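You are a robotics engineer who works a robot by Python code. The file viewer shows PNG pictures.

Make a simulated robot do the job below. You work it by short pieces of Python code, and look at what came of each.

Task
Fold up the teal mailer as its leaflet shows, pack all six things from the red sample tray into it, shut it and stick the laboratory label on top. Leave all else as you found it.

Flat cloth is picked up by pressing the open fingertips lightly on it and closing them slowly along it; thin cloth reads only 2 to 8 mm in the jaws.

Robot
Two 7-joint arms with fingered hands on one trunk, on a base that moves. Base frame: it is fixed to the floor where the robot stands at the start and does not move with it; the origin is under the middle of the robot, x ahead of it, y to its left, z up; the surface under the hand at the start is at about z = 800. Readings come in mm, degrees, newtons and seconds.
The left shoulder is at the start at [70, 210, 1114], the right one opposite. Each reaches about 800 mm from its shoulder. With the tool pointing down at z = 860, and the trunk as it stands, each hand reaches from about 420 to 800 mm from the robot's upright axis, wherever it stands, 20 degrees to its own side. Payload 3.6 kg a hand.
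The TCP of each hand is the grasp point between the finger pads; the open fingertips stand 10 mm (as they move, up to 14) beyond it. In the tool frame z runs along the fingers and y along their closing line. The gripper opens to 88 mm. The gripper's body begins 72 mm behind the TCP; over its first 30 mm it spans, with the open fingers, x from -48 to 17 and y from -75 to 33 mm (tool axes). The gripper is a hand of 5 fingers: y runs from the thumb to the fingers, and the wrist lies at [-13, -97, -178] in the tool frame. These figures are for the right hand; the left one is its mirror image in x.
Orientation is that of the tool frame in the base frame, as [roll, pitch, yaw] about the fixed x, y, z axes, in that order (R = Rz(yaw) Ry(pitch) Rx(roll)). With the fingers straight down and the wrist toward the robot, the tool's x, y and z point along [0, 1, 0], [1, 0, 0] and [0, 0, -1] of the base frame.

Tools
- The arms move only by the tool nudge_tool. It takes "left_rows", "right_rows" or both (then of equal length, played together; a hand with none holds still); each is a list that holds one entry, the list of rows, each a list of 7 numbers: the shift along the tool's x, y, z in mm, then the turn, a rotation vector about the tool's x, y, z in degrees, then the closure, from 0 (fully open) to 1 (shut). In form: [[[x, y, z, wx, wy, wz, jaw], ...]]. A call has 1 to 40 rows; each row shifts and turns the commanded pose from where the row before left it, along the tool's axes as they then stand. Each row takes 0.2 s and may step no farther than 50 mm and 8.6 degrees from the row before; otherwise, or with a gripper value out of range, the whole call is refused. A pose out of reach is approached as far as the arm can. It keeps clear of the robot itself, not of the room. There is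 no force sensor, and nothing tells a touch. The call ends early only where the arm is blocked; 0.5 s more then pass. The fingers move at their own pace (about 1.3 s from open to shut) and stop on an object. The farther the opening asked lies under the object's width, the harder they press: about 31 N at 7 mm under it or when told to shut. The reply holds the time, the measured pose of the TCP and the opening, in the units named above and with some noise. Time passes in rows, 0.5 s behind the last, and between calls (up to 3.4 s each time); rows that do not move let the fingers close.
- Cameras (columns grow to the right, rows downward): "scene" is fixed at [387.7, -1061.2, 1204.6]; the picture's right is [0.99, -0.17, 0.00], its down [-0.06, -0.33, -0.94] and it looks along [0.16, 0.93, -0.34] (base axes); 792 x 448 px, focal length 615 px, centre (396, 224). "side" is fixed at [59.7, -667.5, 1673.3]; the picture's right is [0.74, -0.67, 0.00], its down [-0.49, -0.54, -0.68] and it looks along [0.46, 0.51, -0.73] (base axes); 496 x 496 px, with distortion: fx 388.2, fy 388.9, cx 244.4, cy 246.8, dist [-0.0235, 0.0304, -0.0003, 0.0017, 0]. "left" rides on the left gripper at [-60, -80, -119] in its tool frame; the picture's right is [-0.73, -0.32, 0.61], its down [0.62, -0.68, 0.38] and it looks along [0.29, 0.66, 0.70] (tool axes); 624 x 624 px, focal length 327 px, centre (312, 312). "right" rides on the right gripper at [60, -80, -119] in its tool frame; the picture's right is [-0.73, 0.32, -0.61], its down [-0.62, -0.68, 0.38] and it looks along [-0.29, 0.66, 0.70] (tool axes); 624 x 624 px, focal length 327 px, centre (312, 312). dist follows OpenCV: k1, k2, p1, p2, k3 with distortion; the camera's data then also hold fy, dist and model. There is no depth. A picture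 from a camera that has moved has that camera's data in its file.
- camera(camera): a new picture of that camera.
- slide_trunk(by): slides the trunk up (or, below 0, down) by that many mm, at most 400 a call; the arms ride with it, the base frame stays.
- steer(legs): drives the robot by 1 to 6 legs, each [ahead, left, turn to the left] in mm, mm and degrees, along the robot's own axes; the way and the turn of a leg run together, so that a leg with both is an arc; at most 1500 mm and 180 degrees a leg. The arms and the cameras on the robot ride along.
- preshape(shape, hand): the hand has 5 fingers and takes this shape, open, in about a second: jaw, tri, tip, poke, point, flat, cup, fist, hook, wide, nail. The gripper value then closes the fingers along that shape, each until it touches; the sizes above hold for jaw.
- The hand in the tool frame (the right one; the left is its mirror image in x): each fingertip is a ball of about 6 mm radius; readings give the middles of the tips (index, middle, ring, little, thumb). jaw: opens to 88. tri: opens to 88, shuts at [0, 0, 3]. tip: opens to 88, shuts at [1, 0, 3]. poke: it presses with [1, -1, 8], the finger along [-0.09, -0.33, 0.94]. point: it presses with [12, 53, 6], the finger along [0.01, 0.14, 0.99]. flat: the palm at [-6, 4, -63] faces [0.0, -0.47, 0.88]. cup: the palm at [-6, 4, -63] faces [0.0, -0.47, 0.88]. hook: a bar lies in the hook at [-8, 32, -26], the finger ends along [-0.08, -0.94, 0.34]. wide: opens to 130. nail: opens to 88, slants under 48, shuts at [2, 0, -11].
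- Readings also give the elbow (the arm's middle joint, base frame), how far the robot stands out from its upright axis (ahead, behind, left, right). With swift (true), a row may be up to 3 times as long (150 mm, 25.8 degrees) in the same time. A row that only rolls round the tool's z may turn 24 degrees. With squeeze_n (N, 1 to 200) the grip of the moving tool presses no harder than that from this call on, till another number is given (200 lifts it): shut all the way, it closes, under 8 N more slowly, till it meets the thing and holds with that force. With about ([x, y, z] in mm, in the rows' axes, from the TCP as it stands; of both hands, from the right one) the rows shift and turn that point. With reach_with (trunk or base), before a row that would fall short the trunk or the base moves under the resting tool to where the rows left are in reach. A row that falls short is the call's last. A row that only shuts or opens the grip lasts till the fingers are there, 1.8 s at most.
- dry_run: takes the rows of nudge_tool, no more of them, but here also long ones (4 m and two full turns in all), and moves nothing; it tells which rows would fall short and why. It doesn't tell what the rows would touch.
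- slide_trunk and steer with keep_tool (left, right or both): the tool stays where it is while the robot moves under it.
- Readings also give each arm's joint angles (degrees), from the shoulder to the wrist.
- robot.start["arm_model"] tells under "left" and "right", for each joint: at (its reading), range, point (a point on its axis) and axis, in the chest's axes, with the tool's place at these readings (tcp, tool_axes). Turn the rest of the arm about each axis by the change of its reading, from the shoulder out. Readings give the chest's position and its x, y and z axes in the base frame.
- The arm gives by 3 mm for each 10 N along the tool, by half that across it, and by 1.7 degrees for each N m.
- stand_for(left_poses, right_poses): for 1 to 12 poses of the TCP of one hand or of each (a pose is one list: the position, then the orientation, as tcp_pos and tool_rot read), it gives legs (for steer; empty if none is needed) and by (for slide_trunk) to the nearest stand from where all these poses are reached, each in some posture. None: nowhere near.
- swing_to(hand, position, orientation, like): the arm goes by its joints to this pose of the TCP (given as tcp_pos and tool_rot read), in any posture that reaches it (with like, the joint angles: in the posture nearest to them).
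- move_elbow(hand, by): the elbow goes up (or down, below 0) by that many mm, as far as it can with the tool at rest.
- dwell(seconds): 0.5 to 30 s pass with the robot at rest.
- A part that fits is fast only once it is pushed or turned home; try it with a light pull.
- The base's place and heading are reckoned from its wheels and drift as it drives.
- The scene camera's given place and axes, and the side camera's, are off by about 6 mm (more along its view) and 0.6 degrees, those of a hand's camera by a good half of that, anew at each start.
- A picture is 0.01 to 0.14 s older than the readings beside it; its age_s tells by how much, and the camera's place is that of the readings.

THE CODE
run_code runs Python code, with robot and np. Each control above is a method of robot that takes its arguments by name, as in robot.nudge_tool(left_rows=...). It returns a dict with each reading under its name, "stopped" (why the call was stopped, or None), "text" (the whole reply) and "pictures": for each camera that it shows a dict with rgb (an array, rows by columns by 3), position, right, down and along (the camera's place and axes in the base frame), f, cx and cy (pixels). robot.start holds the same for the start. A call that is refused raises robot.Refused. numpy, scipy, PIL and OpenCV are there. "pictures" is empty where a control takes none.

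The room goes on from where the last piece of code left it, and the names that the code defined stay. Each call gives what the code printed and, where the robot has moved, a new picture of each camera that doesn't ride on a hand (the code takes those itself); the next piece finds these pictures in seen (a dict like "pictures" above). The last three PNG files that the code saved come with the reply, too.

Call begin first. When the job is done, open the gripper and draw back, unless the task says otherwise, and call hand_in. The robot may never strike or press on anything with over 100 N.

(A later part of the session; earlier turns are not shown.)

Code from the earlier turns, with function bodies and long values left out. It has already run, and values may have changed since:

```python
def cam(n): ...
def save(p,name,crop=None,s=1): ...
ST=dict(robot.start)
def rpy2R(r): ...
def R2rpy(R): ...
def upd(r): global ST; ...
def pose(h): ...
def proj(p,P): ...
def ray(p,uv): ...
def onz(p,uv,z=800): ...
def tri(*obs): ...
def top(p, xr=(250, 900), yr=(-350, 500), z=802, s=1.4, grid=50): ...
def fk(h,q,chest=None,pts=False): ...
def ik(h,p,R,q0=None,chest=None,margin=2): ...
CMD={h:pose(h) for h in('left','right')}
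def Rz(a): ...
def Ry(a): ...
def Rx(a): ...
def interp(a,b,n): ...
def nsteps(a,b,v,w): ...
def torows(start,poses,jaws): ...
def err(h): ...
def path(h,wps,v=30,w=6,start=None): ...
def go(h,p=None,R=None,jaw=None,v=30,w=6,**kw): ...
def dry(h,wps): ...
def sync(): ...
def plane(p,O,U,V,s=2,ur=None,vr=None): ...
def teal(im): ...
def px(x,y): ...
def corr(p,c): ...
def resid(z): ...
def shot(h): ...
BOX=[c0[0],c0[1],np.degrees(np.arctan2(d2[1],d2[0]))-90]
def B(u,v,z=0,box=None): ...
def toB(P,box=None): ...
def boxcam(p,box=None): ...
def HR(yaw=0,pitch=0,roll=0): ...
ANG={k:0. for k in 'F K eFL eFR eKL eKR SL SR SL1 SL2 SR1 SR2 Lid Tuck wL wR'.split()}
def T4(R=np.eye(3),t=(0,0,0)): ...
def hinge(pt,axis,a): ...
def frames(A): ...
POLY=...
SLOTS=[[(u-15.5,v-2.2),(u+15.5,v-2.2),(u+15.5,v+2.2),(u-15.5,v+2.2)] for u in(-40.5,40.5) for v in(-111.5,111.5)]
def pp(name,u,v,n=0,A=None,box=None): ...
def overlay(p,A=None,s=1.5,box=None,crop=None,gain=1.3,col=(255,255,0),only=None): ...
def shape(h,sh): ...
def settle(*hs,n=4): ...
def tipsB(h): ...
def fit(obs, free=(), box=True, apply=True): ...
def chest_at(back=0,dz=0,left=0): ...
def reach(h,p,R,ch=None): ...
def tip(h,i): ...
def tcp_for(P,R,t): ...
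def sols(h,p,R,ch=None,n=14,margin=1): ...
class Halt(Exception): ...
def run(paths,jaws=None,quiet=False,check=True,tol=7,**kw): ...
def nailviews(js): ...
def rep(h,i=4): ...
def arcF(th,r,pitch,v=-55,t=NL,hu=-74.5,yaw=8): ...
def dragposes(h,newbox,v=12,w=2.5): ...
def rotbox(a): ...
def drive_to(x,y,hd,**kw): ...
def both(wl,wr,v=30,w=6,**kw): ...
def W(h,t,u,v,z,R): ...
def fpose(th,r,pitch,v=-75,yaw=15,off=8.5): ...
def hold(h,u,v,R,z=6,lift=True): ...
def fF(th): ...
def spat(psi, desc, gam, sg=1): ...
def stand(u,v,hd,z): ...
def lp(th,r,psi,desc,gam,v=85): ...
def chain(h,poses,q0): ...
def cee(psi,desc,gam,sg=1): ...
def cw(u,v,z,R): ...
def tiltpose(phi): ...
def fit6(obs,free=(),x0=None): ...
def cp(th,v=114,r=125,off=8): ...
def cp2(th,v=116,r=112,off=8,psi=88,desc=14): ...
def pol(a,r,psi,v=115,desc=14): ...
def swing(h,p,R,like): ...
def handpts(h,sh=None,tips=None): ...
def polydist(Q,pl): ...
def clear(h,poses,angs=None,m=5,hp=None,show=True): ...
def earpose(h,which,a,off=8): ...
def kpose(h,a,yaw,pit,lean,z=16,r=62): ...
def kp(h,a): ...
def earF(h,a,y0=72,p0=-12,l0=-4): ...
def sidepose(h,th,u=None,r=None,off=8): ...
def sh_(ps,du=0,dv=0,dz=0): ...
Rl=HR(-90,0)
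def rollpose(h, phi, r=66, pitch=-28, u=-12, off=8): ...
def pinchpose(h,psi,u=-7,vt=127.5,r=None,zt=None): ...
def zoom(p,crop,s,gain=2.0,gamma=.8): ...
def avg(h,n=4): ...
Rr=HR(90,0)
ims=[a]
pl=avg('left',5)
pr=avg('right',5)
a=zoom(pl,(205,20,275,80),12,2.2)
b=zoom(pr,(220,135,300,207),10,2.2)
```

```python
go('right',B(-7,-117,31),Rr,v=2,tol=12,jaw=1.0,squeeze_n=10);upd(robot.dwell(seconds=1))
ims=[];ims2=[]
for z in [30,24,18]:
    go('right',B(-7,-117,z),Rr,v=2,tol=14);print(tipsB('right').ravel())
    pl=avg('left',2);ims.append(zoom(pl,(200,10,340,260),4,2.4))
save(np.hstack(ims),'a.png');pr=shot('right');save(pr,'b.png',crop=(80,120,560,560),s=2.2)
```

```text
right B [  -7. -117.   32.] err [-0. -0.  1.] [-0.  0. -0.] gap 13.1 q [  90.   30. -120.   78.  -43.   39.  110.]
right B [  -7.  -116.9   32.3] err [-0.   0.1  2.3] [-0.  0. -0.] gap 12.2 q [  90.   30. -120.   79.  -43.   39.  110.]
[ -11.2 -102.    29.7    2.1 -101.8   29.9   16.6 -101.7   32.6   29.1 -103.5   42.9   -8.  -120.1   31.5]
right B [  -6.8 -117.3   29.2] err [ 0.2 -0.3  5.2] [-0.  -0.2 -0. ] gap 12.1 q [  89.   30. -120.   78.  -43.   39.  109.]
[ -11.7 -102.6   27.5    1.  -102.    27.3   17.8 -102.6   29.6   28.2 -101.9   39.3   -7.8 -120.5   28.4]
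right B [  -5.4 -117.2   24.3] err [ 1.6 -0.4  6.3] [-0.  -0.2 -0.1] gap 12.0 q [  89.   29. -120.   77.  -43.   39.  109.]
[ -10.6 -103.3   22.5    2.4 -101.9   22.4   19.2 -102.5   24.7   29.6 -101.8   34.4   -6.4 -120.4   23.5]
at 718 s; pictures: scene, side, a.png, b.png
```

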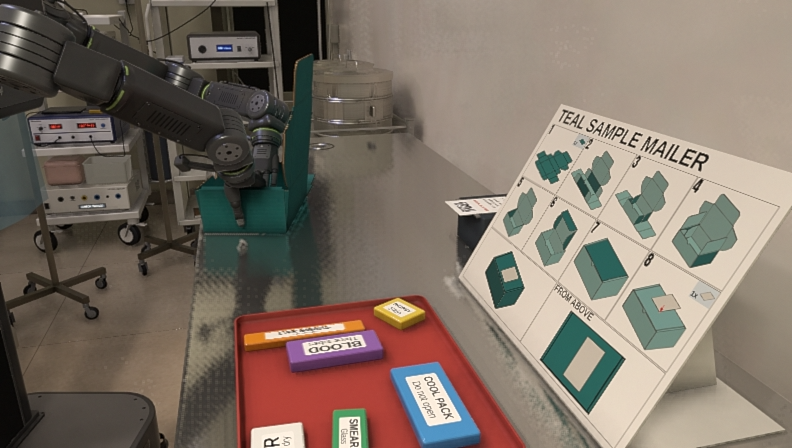

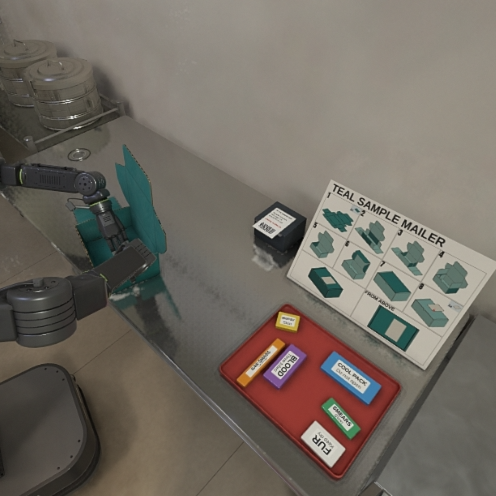

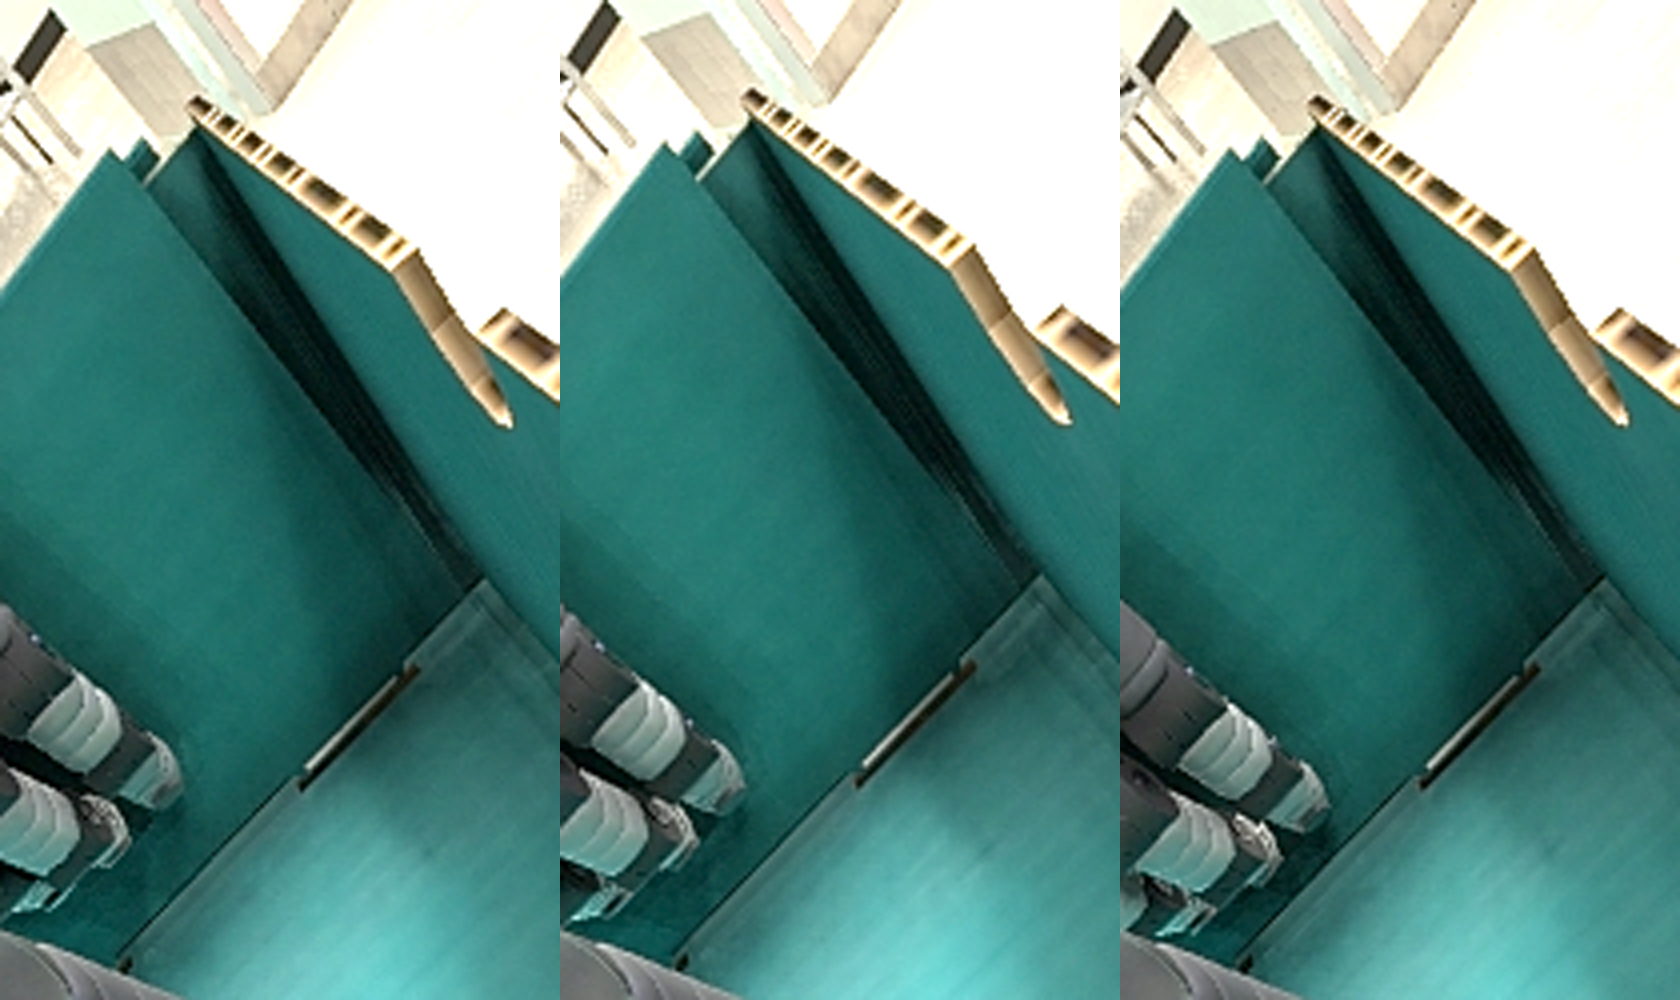

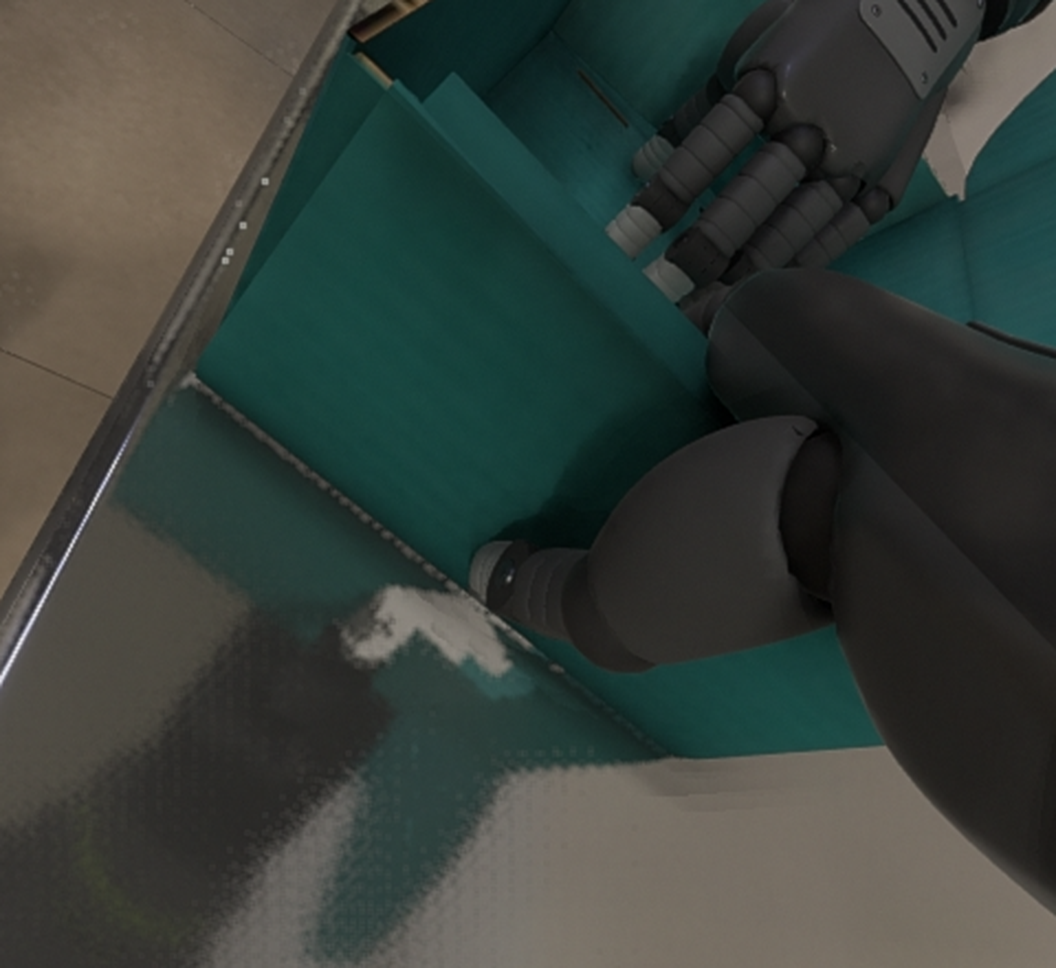

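```python
go('right',B(-7,-117,22),Rr,v=2,tol=14)
pl=avg('left',2);pr=avg('right',2);ps=shot('side')
save(np.hstack([overlay(pl,{'SR':90,'SR1':55,'SR2':125},s=1.4,gain=1.8),overlay(pr,{'SR':90,'SR1':55,'SR2':125},s=1.4,gain=1.8)]),'a.png')
save(overlay(shot('scene'),{'SR':90,'SR1':55,'SR2':125},s=5,crop=(170,40,340,250)),'b.png')
```

```text
right B [  -5.5 -117.4   24.6] err [ 1.4 -0.6  2.6] [-0.2 -0.2 -0. ] gap 12.6 q [  89.   30. -120.   78.  -43.   39.  109.]
at 723 s; pictures: scene, side, a.png, b.png
```

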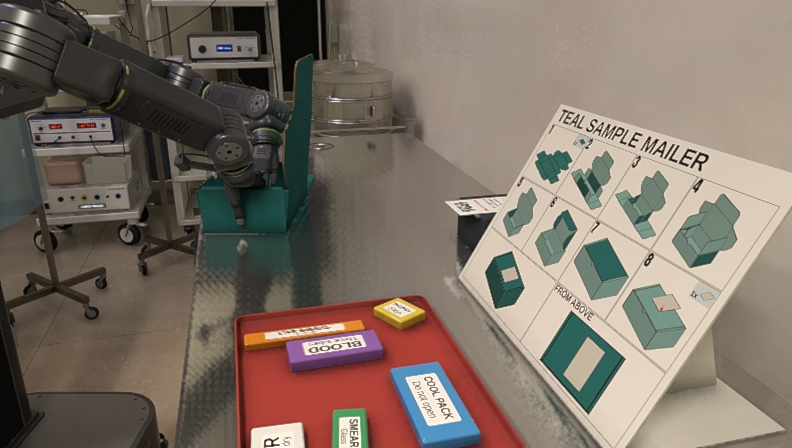

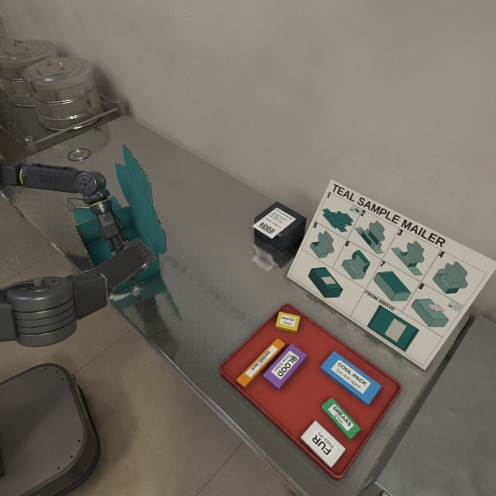

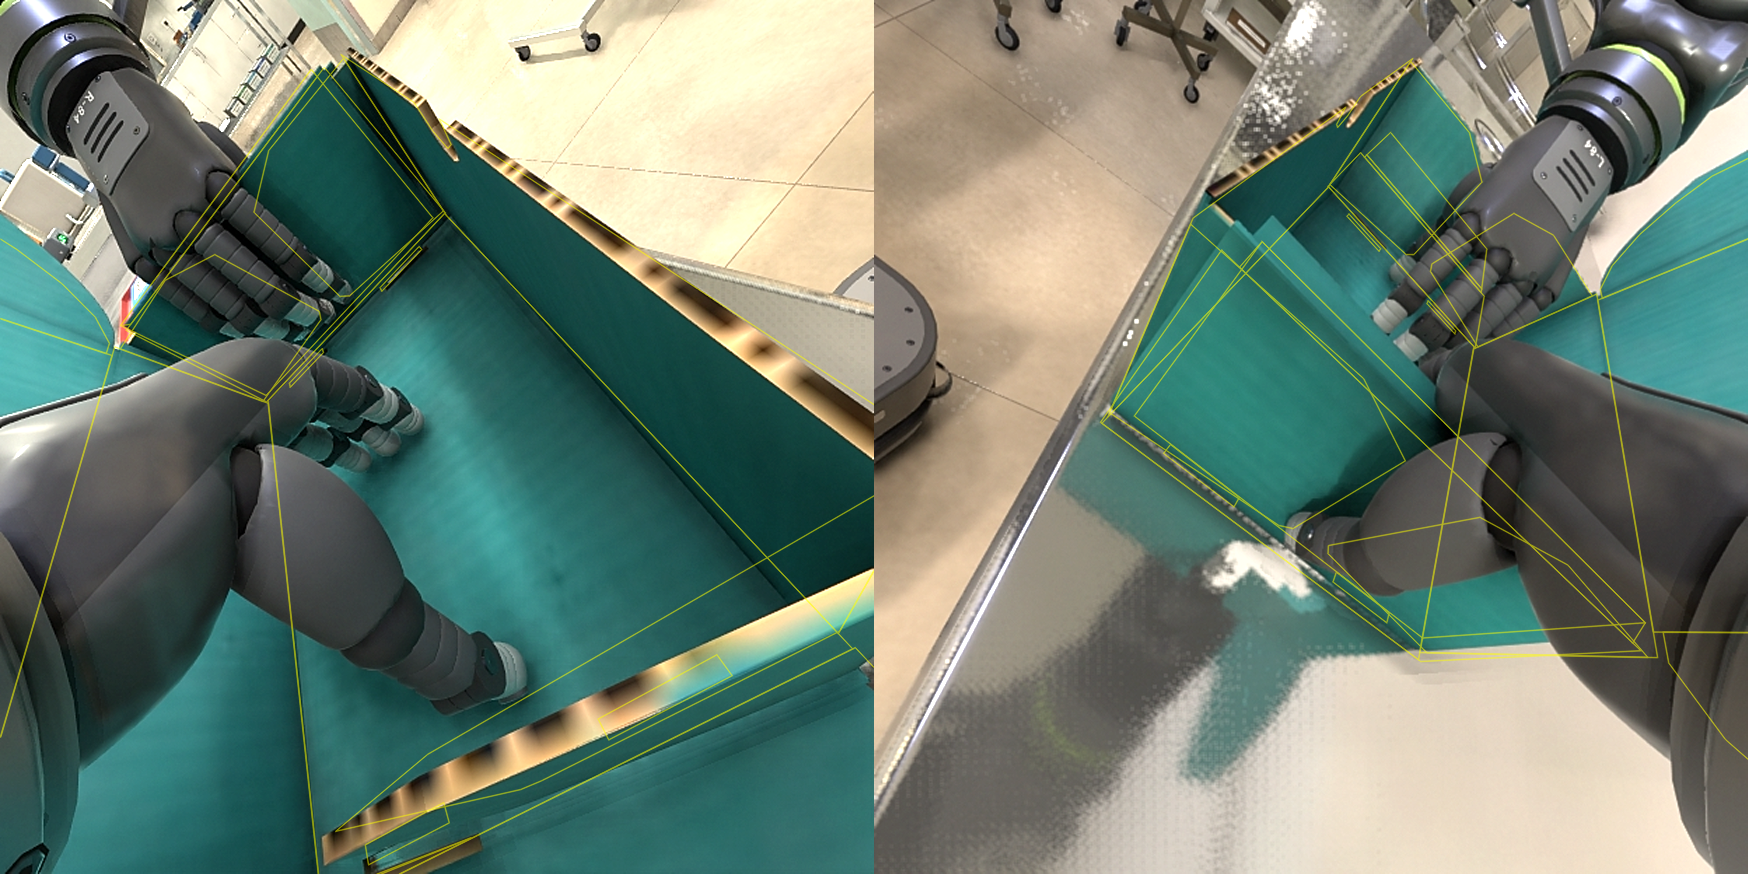

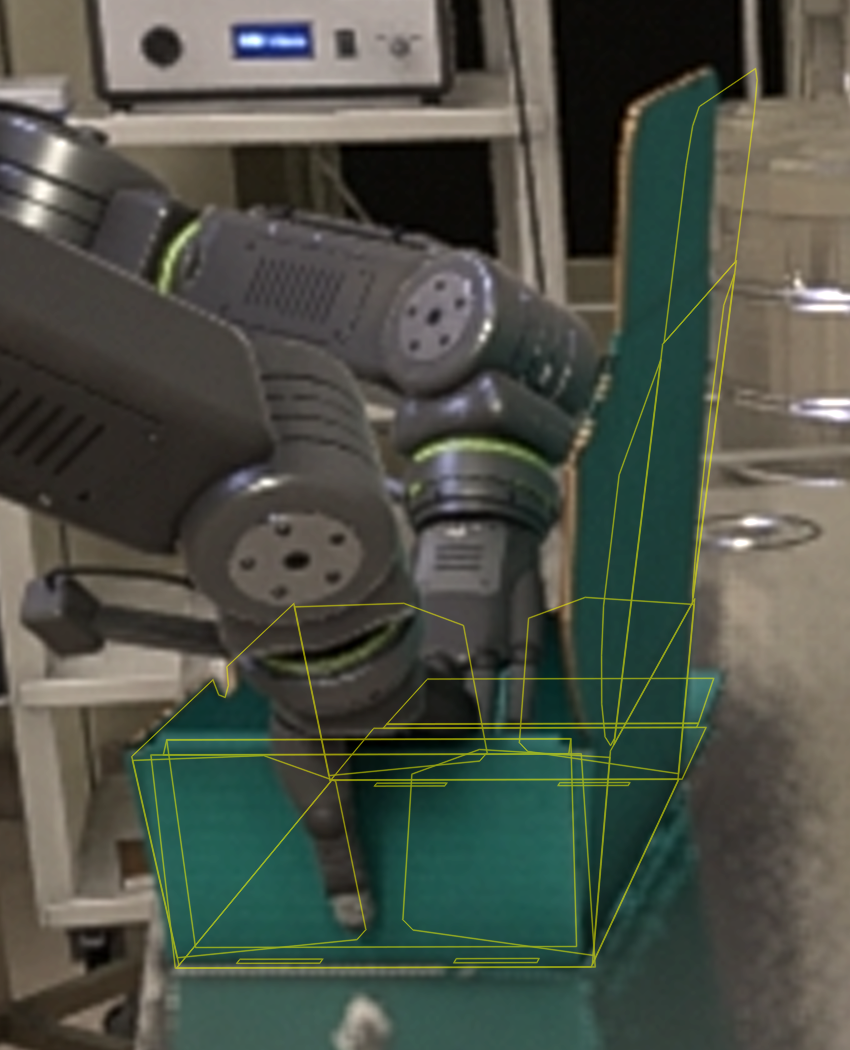

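```python
fit([(pr,'base',(-77.5,-120,-1.5),(239,405),1.4),(pr,'F',(-158.5,115.5),(543,60),1.4),(pr,'F',(-158.5,-115.5),(336,192),1.4),(pl,'F',(-158.5,-115.5),(352,53),1.4),(pr,'base',(78.5,-120,-1.5),(546,652),1.4)],free=['F'])
ANG.update(K=85.5,SR=90,SR1=55,SR2=125)
print(toB(CMD['right'][0]))
go('left',B(-10,45,30),Rl,v=8)
go('left',B(-10,30,110),Rl,jaw=1.0,v=20)
Rp=HR(-45,-15)
wp=[(B(-60,30,115),HR(-70,-8)),(B(-115,10,112),Rp),(B(-115,-5,70),Rp)]
dry('left',wp+[(B(-85,-5,70),Rp)])
print(np.array(ST['left_fingertips']))
```

```text
box [314.8 165.9 -11.1] {'F': np.float64(82.6)} res [ 0.6  0.9  1.6  0.7 -1.4  0.1 -1.3 -0.2 -0.6 -2. ]
[  -6.3 -125.4   22. ]
left B [-11.   43.7  30.6] err [-1.2 -1.1  0.6] [-0.2  0.  -0.1] gap 79.0 q [ 56.  33. -64.  79.  92. -67. -57.]
left B [-10.2  29.8 109.6] err [-0.3 -0.1 -0.4] [-0.2 -0.2 -0. ] gap 45.7 q [ 65.  34. -67.  85.  96. -70. -49.]
every row is in reach
left fingertips at the last pose, as now bent (base frame): [[239.0, 155.0, 873.0], [253.0, 159.0, 874.0], [264.0, 168.0, 877.0], [284.0, 163.0, 898.0], [214.0, 202.0, 859.0]]
[[ -3.9  25.5   2.1]
 [  8.4  27.8   2.9]
 [ 23.2  28.3   0.6]
 [ 35.8  47.4 -15.9]
 [ -0.3 -31.5   3.3]]
at 728 s; pictures: scene, side
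```

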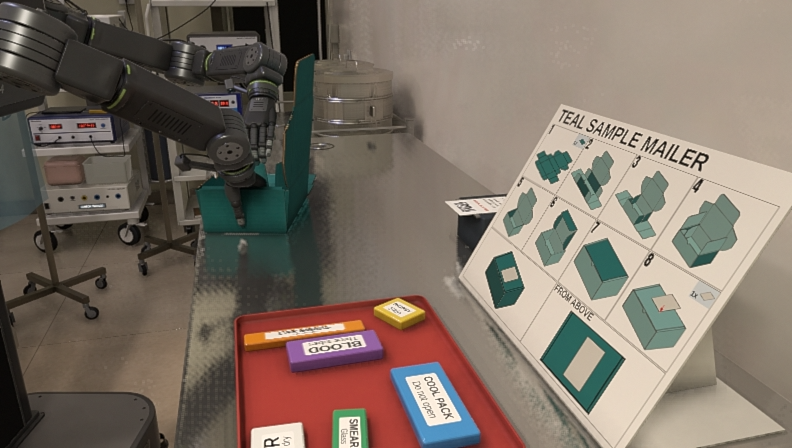

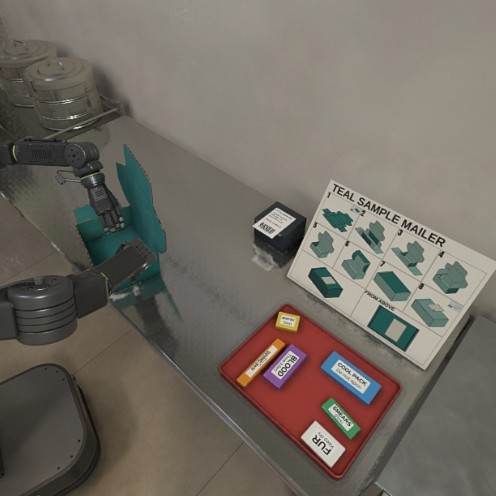

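```python
upd(robot.dwell(seconds=1));print(np.array(ST['left_fingertips']))
pl=avg('left',2);pr=avg('right',2)
save(np.hstack([overlay(pl,s=1.5,gain=1.8),overlay(pr,s=1.5,gain=1.8)]),'a.png')
```

```text
[[ -4.9  -3.6   1.9]
 [ 10.2   0.3   1.9]
 [ 22.8   3.5   0.2]
 [ 36.3  45.6 -15.2]
 [  0.1   8.2  -2.8]]
at 731 s; pictures: scene, side, a.png
```

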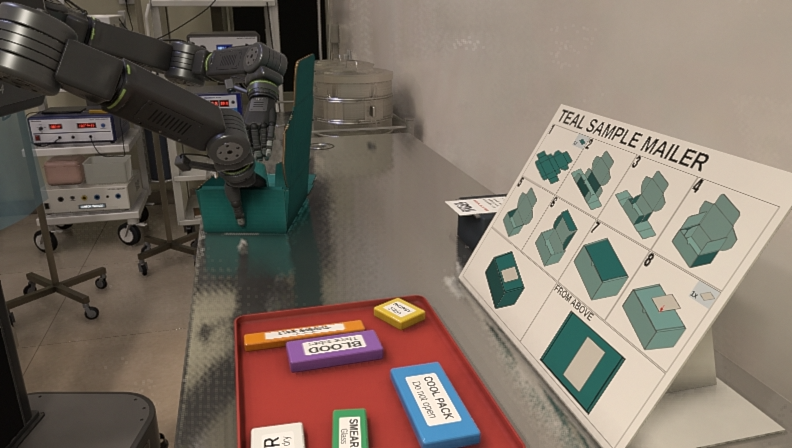

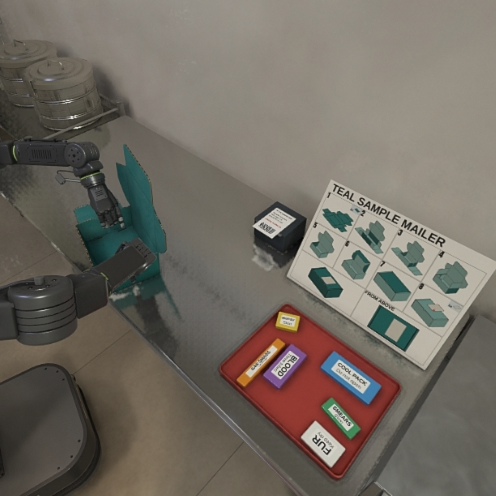

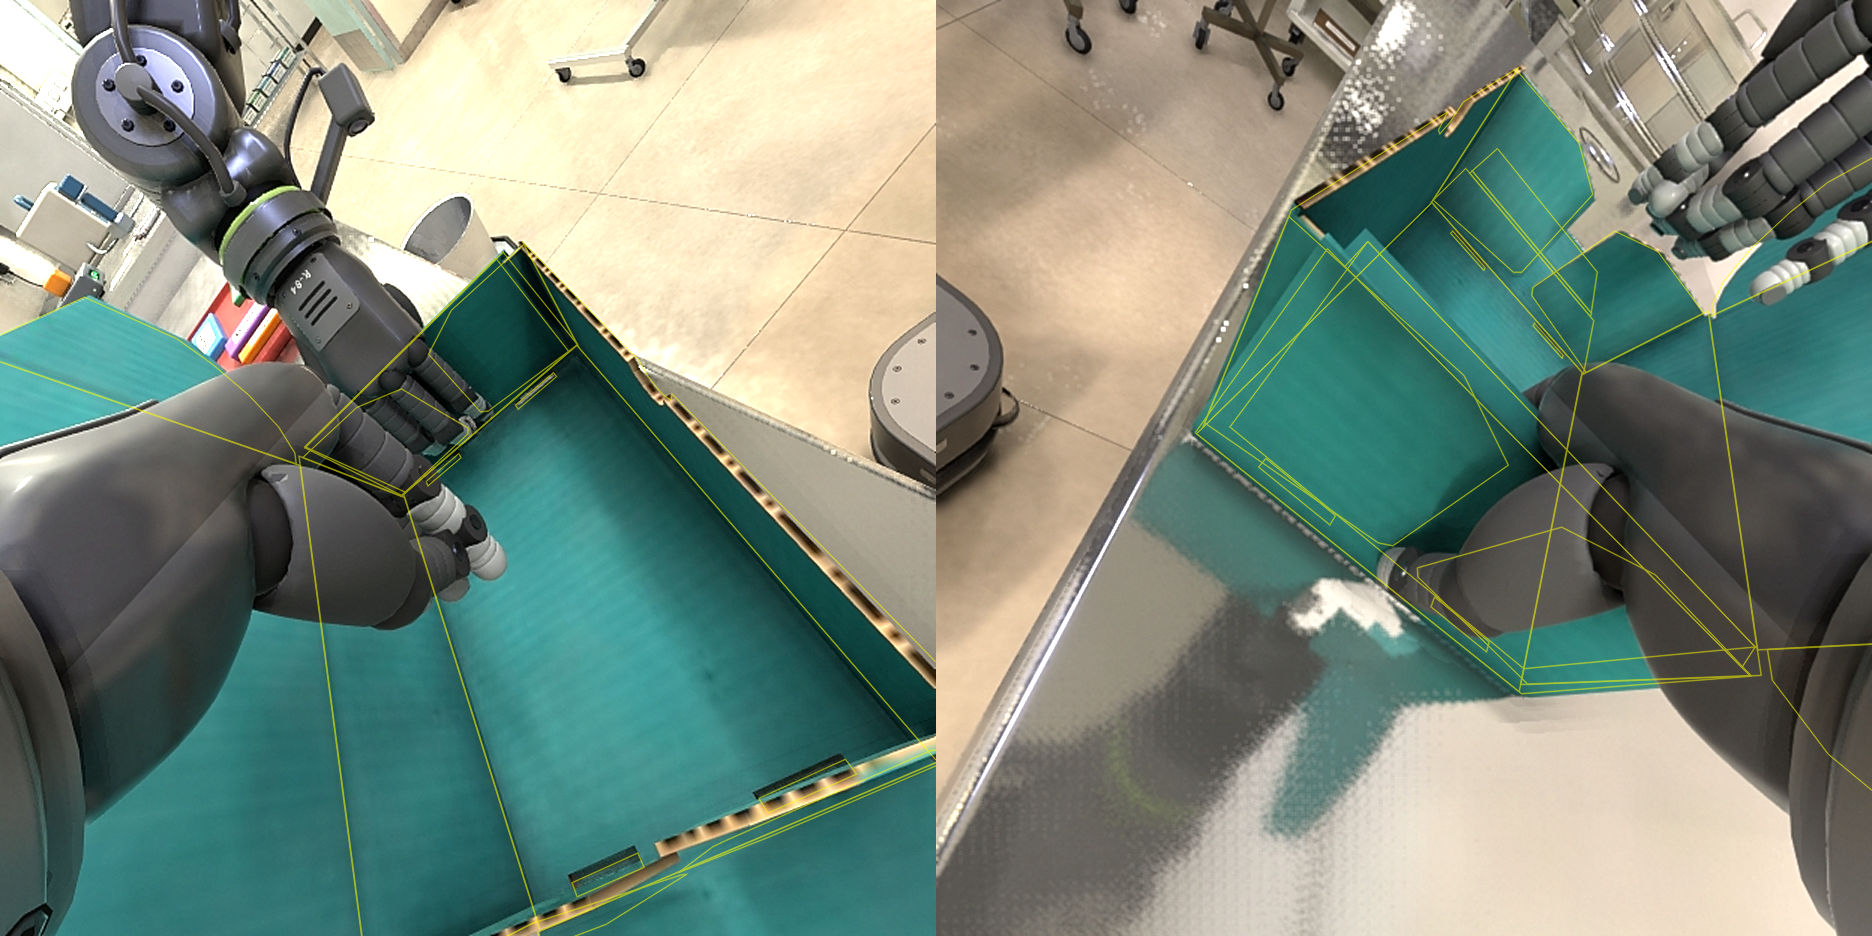

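```python
BOX[1]-=2.5
go('left',B(-30,30,125),Rl,jaw=0.0,v=20)
shape('left','poke');print(np.array(ST['left_fingertips']))
PK={'left':np.array(ST['left_fingertips'])[0]}
Rp=HR(-35,-35)
wp=[W('left',PK['left'],-70,30,120,HR(-65,-15)),W('left',PK['left'],-110,0,112,Rp),W('left',PK['left'],-105,-25,70,Rp)]
clear('left',path('left',wp+[W('left',PK['left'],-86,-25,70,Rp)]),m=8)
dry('left',wp+[W('left',PK['left'],-85,-25,70,Rp)])
```

```text
left B [-29.7  32.  124.6] err [ 0.7  1.9 -0.4] [-0.2  0.  -0.1] gap 83.2 q [ 65.  37. -66.  91.  95. -70. -44.]
[[ -2.1   3.8   4.1]
 [  8.   -1.9 -35.8]
 [ 21.2  -6.3 -44.5]
 [ 31.7  -6.8 -47.8]
 [-11.4   2.  -32.1]]
left 14 poses; index_tip/F:-7.3@13, index/F:-6.6@13, middle/F:1.8@13
every row is in reach
left fingertips at the last pose, as now bent (base frame): [[226.0, 155.0, 870.0], [214.0, 183.0, 899.0], [218.0, 197.0, 903.0], [224.0, 207.0, 905.0], [204.0, 166.0, 898.0]]
at 733 s; pictures: scene, side
```

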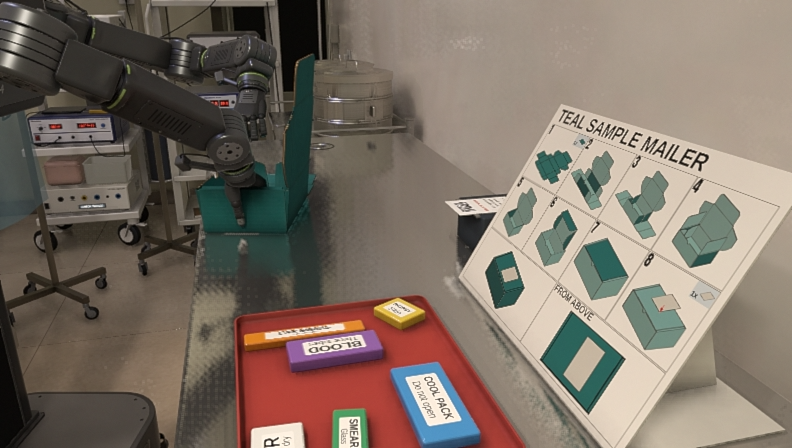

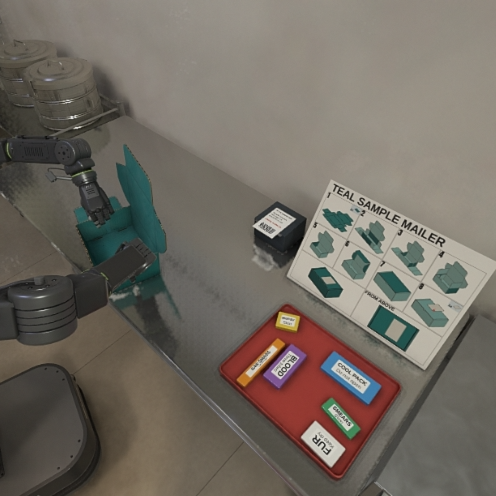

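```python
WL=lambda u,v,z,R: W('left',PK['left'],u,v,z,R)
wp=[WL(-70,30,120,HR(-65,-15)),WL(-110,-10,112,Rp),WL(-104,-65,70,Rp)]
run({'left':path('left',wp,v=22)})
ims=[]
for u in [-90,-84]:
    go('left',*WL(u,-65,70,Rp),v=3);print(tipsB('left')[0])
    pr=shot('right');ims.append(overlay(pr,{'F':90},s=2.2,gain=1.8,crop=(120,20,520,420)))
save(np.hstack(ims),'a.png')
```

```text
left B [-107.3  -59.6   72.1] err [0.  0.5 0.9] [-0.3  0.  -0. ] gap 0.0 q [ 12.  32. -51. 126.  -7. -42.  38.]
left B [-93.4 -59.5  71.8] err [0.  0.7 0.6] [-0.4 -0.1 -0. ] gap 0.0 q [ 14.  31. -51. 124.  -5. -41.  37.]
[-93.2 -62.7  70.2]
left B [-88.9 -60.6  71.5] err [-1.7 -0.1  0.3] [-0.3  0.1 -0.2] gap 0.0 q [ 15.  31. -51. 123.  -5. -40.  37.]
[-92.1 -62.   68.4]
at 739 s; pictures: scene, side, a.png
```

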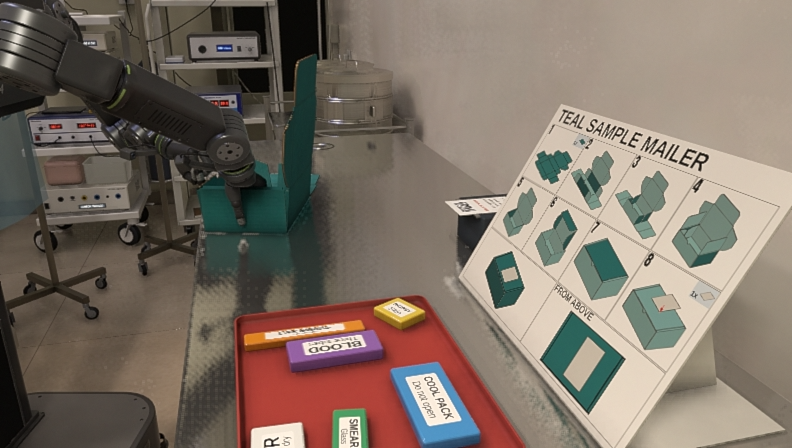

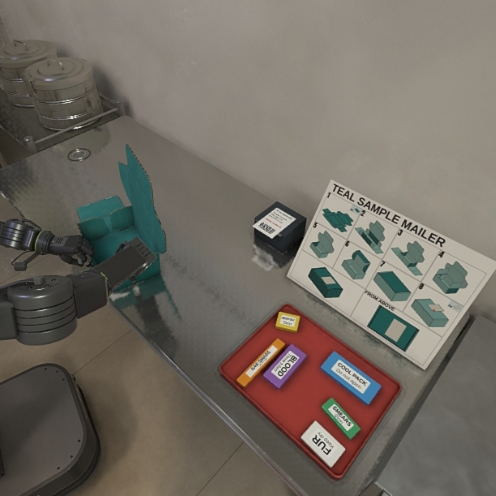

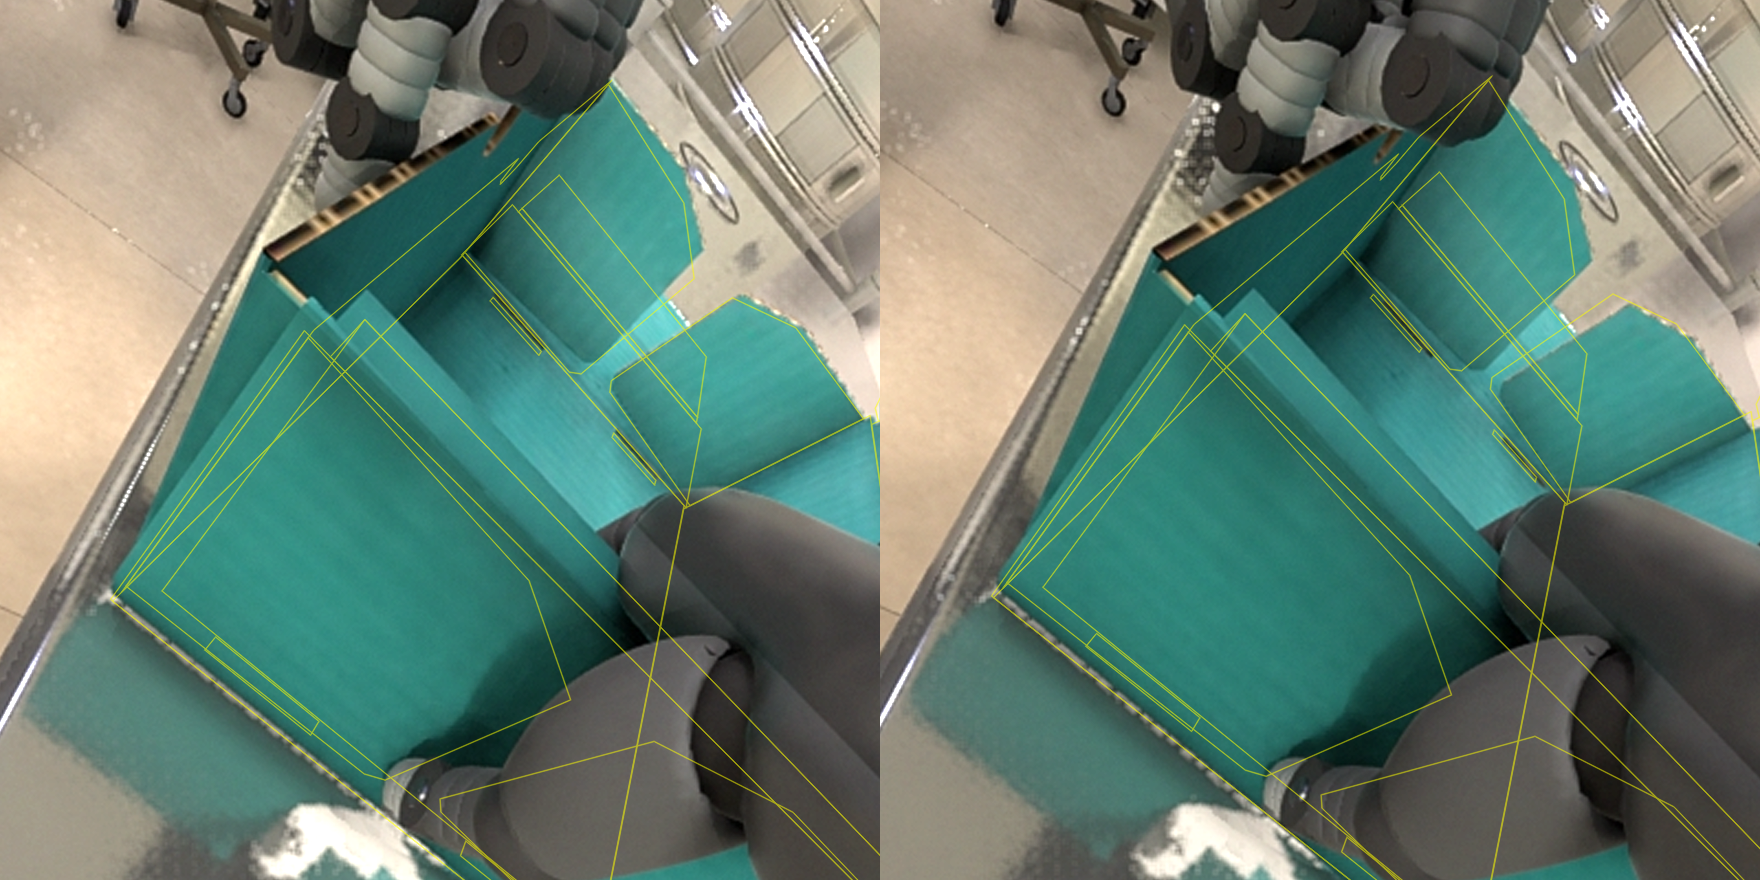

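```python
go('left',*WL(-95,-65,70,Rp),v=3)
print(toB(CMD['right'][0]))
p0=CMD['right'][0].copy();v0=toB(p0)[1];u0=toB(p0)[0]
go('right',B(u0,v0+3,28),Rr,jaw=1-24/88,v=2,squeeze_n=200);upd(robot.dwell(seconds=.8))
go('right',B(u0,v0+5,42),Rr,v=4)
go('right',B(u0,v0+14,44),HR(90,-5),jaw=1-42/88,v=3);upd(robot.dwell(seconds=.8))
print(tipsB('right').ravel())
ims=[]
for u in [-90,-85]:
    go('left',*WL(u,-65,70,Rp),v=3);print(tipsB('left')[0])
    pr=shot('right');ims.append(overlay(pr,{'F':90},s=2.2,gain=1.8,crop=(120,20,520,420)))
save(np.hstack(ims),'a.png')
```

```text
left B [-99.5 -59.6  72.3] err [-1.1  0.7  1.1] [-0.3  0.1 -0.2] gap 0.0 q [ 13.  31. -51. 125.  -6. -42.  37.]
[  -6.7 -122.9   22. ]
right B [  -4.6 -118.6   29.6] err [2.4 0.9 1.6] [-0.  0. -0.] gap 24.9 q [  89.   29. -120.   78.  -43.   39.  110.]
right B [  -7.  -116.9   42.7] err [-0.1  1.1  0.7] [-0.   0.  -0.1] gap 19.9 q [  91.   30. -120.   80.  -43.   39.  111.]
right B [  -6.5 -107.2   46.2] err [0.6 1.6 2.2] [ 0.2  0.3 -0. ] gap 43.4 q [  88.   31. -117.   80.  -40.   38.  108.]
[ -11.4  -81.1   45.9    2.3  -79.9   45.7   17.5  -80.3   48.5   29.7  -78.2   57.9   -6.6 -135.    41.2]
left B [-94.2 -60.7  73.2] err [-1.  -0.4  2. ] [-0.3  0.1 -0.2] gap 0.0 q [ 14.  31. -51. 124.  -5. -41.  37.]
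[-94.4 -63.2  70.2]
left B [-90.3 -59.3  72.1] err [-1.8  1.2  0.9] [-0.3  0.1 -0.2] gap 0.0 q [ 14.  31. -51. 124.  -5. -41.  37.]
[-90.1 -61.6  70.4]
at 748 s; pictures: scene, side, a.png
```

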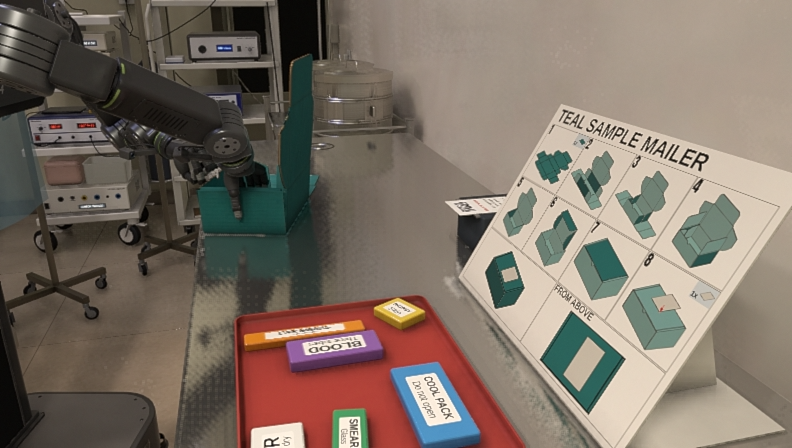

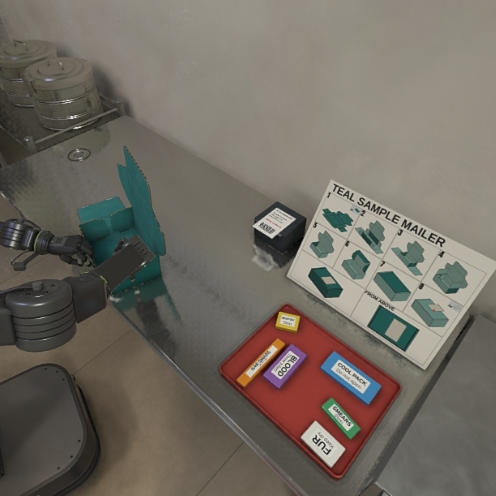

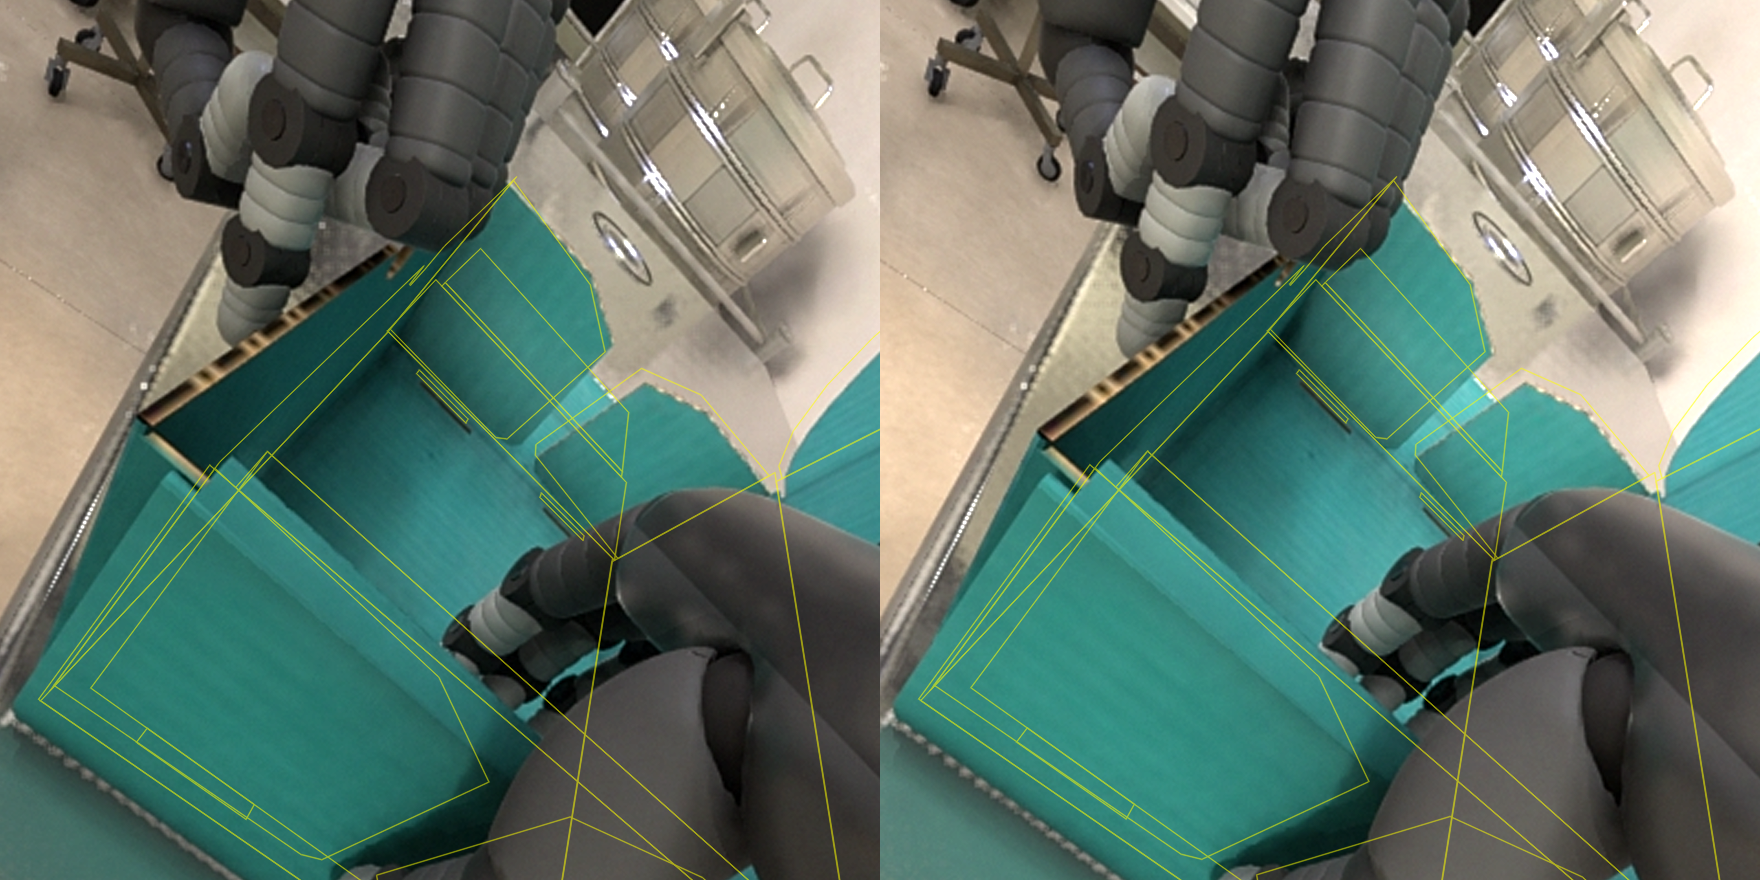

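```python
ims=[]
for u in [-81,-77]:
    go('left',*WL(u,-65,70,Rp),v=3);print(tipsB('left')[0])
    pr=shot('right');ims.append(overlay(pr,{'F':90},s=2.2,gain=1.8,crop=(90,60,490,460)))
save(np.hstack(ims),'a.png')
pl=shot('left');save(overlay(pl,{'F':90},s=1.6,gain=1.8),'b.png')
```

```text
left B [-86.9 -58.7  72. ] err [-2.3  1.9  0.8] [-0.3  0.1 -0.2] gap 0.0 q [ 15.  31. -51. 123.  -4. -40.  37.]
[-85.8 -62.3  70. ]
left B [-81.7 -60.5  72.6] err [-1.5 -0.1  1.4] [-0.3  0.1 -0.2] gap 0.0 q [ 16.  30. -51. 122.  -4. -40.  37.]
[-80.5 -64.1  70.6]
at 750 s; pictures: scene, side, a.png, b.png
```

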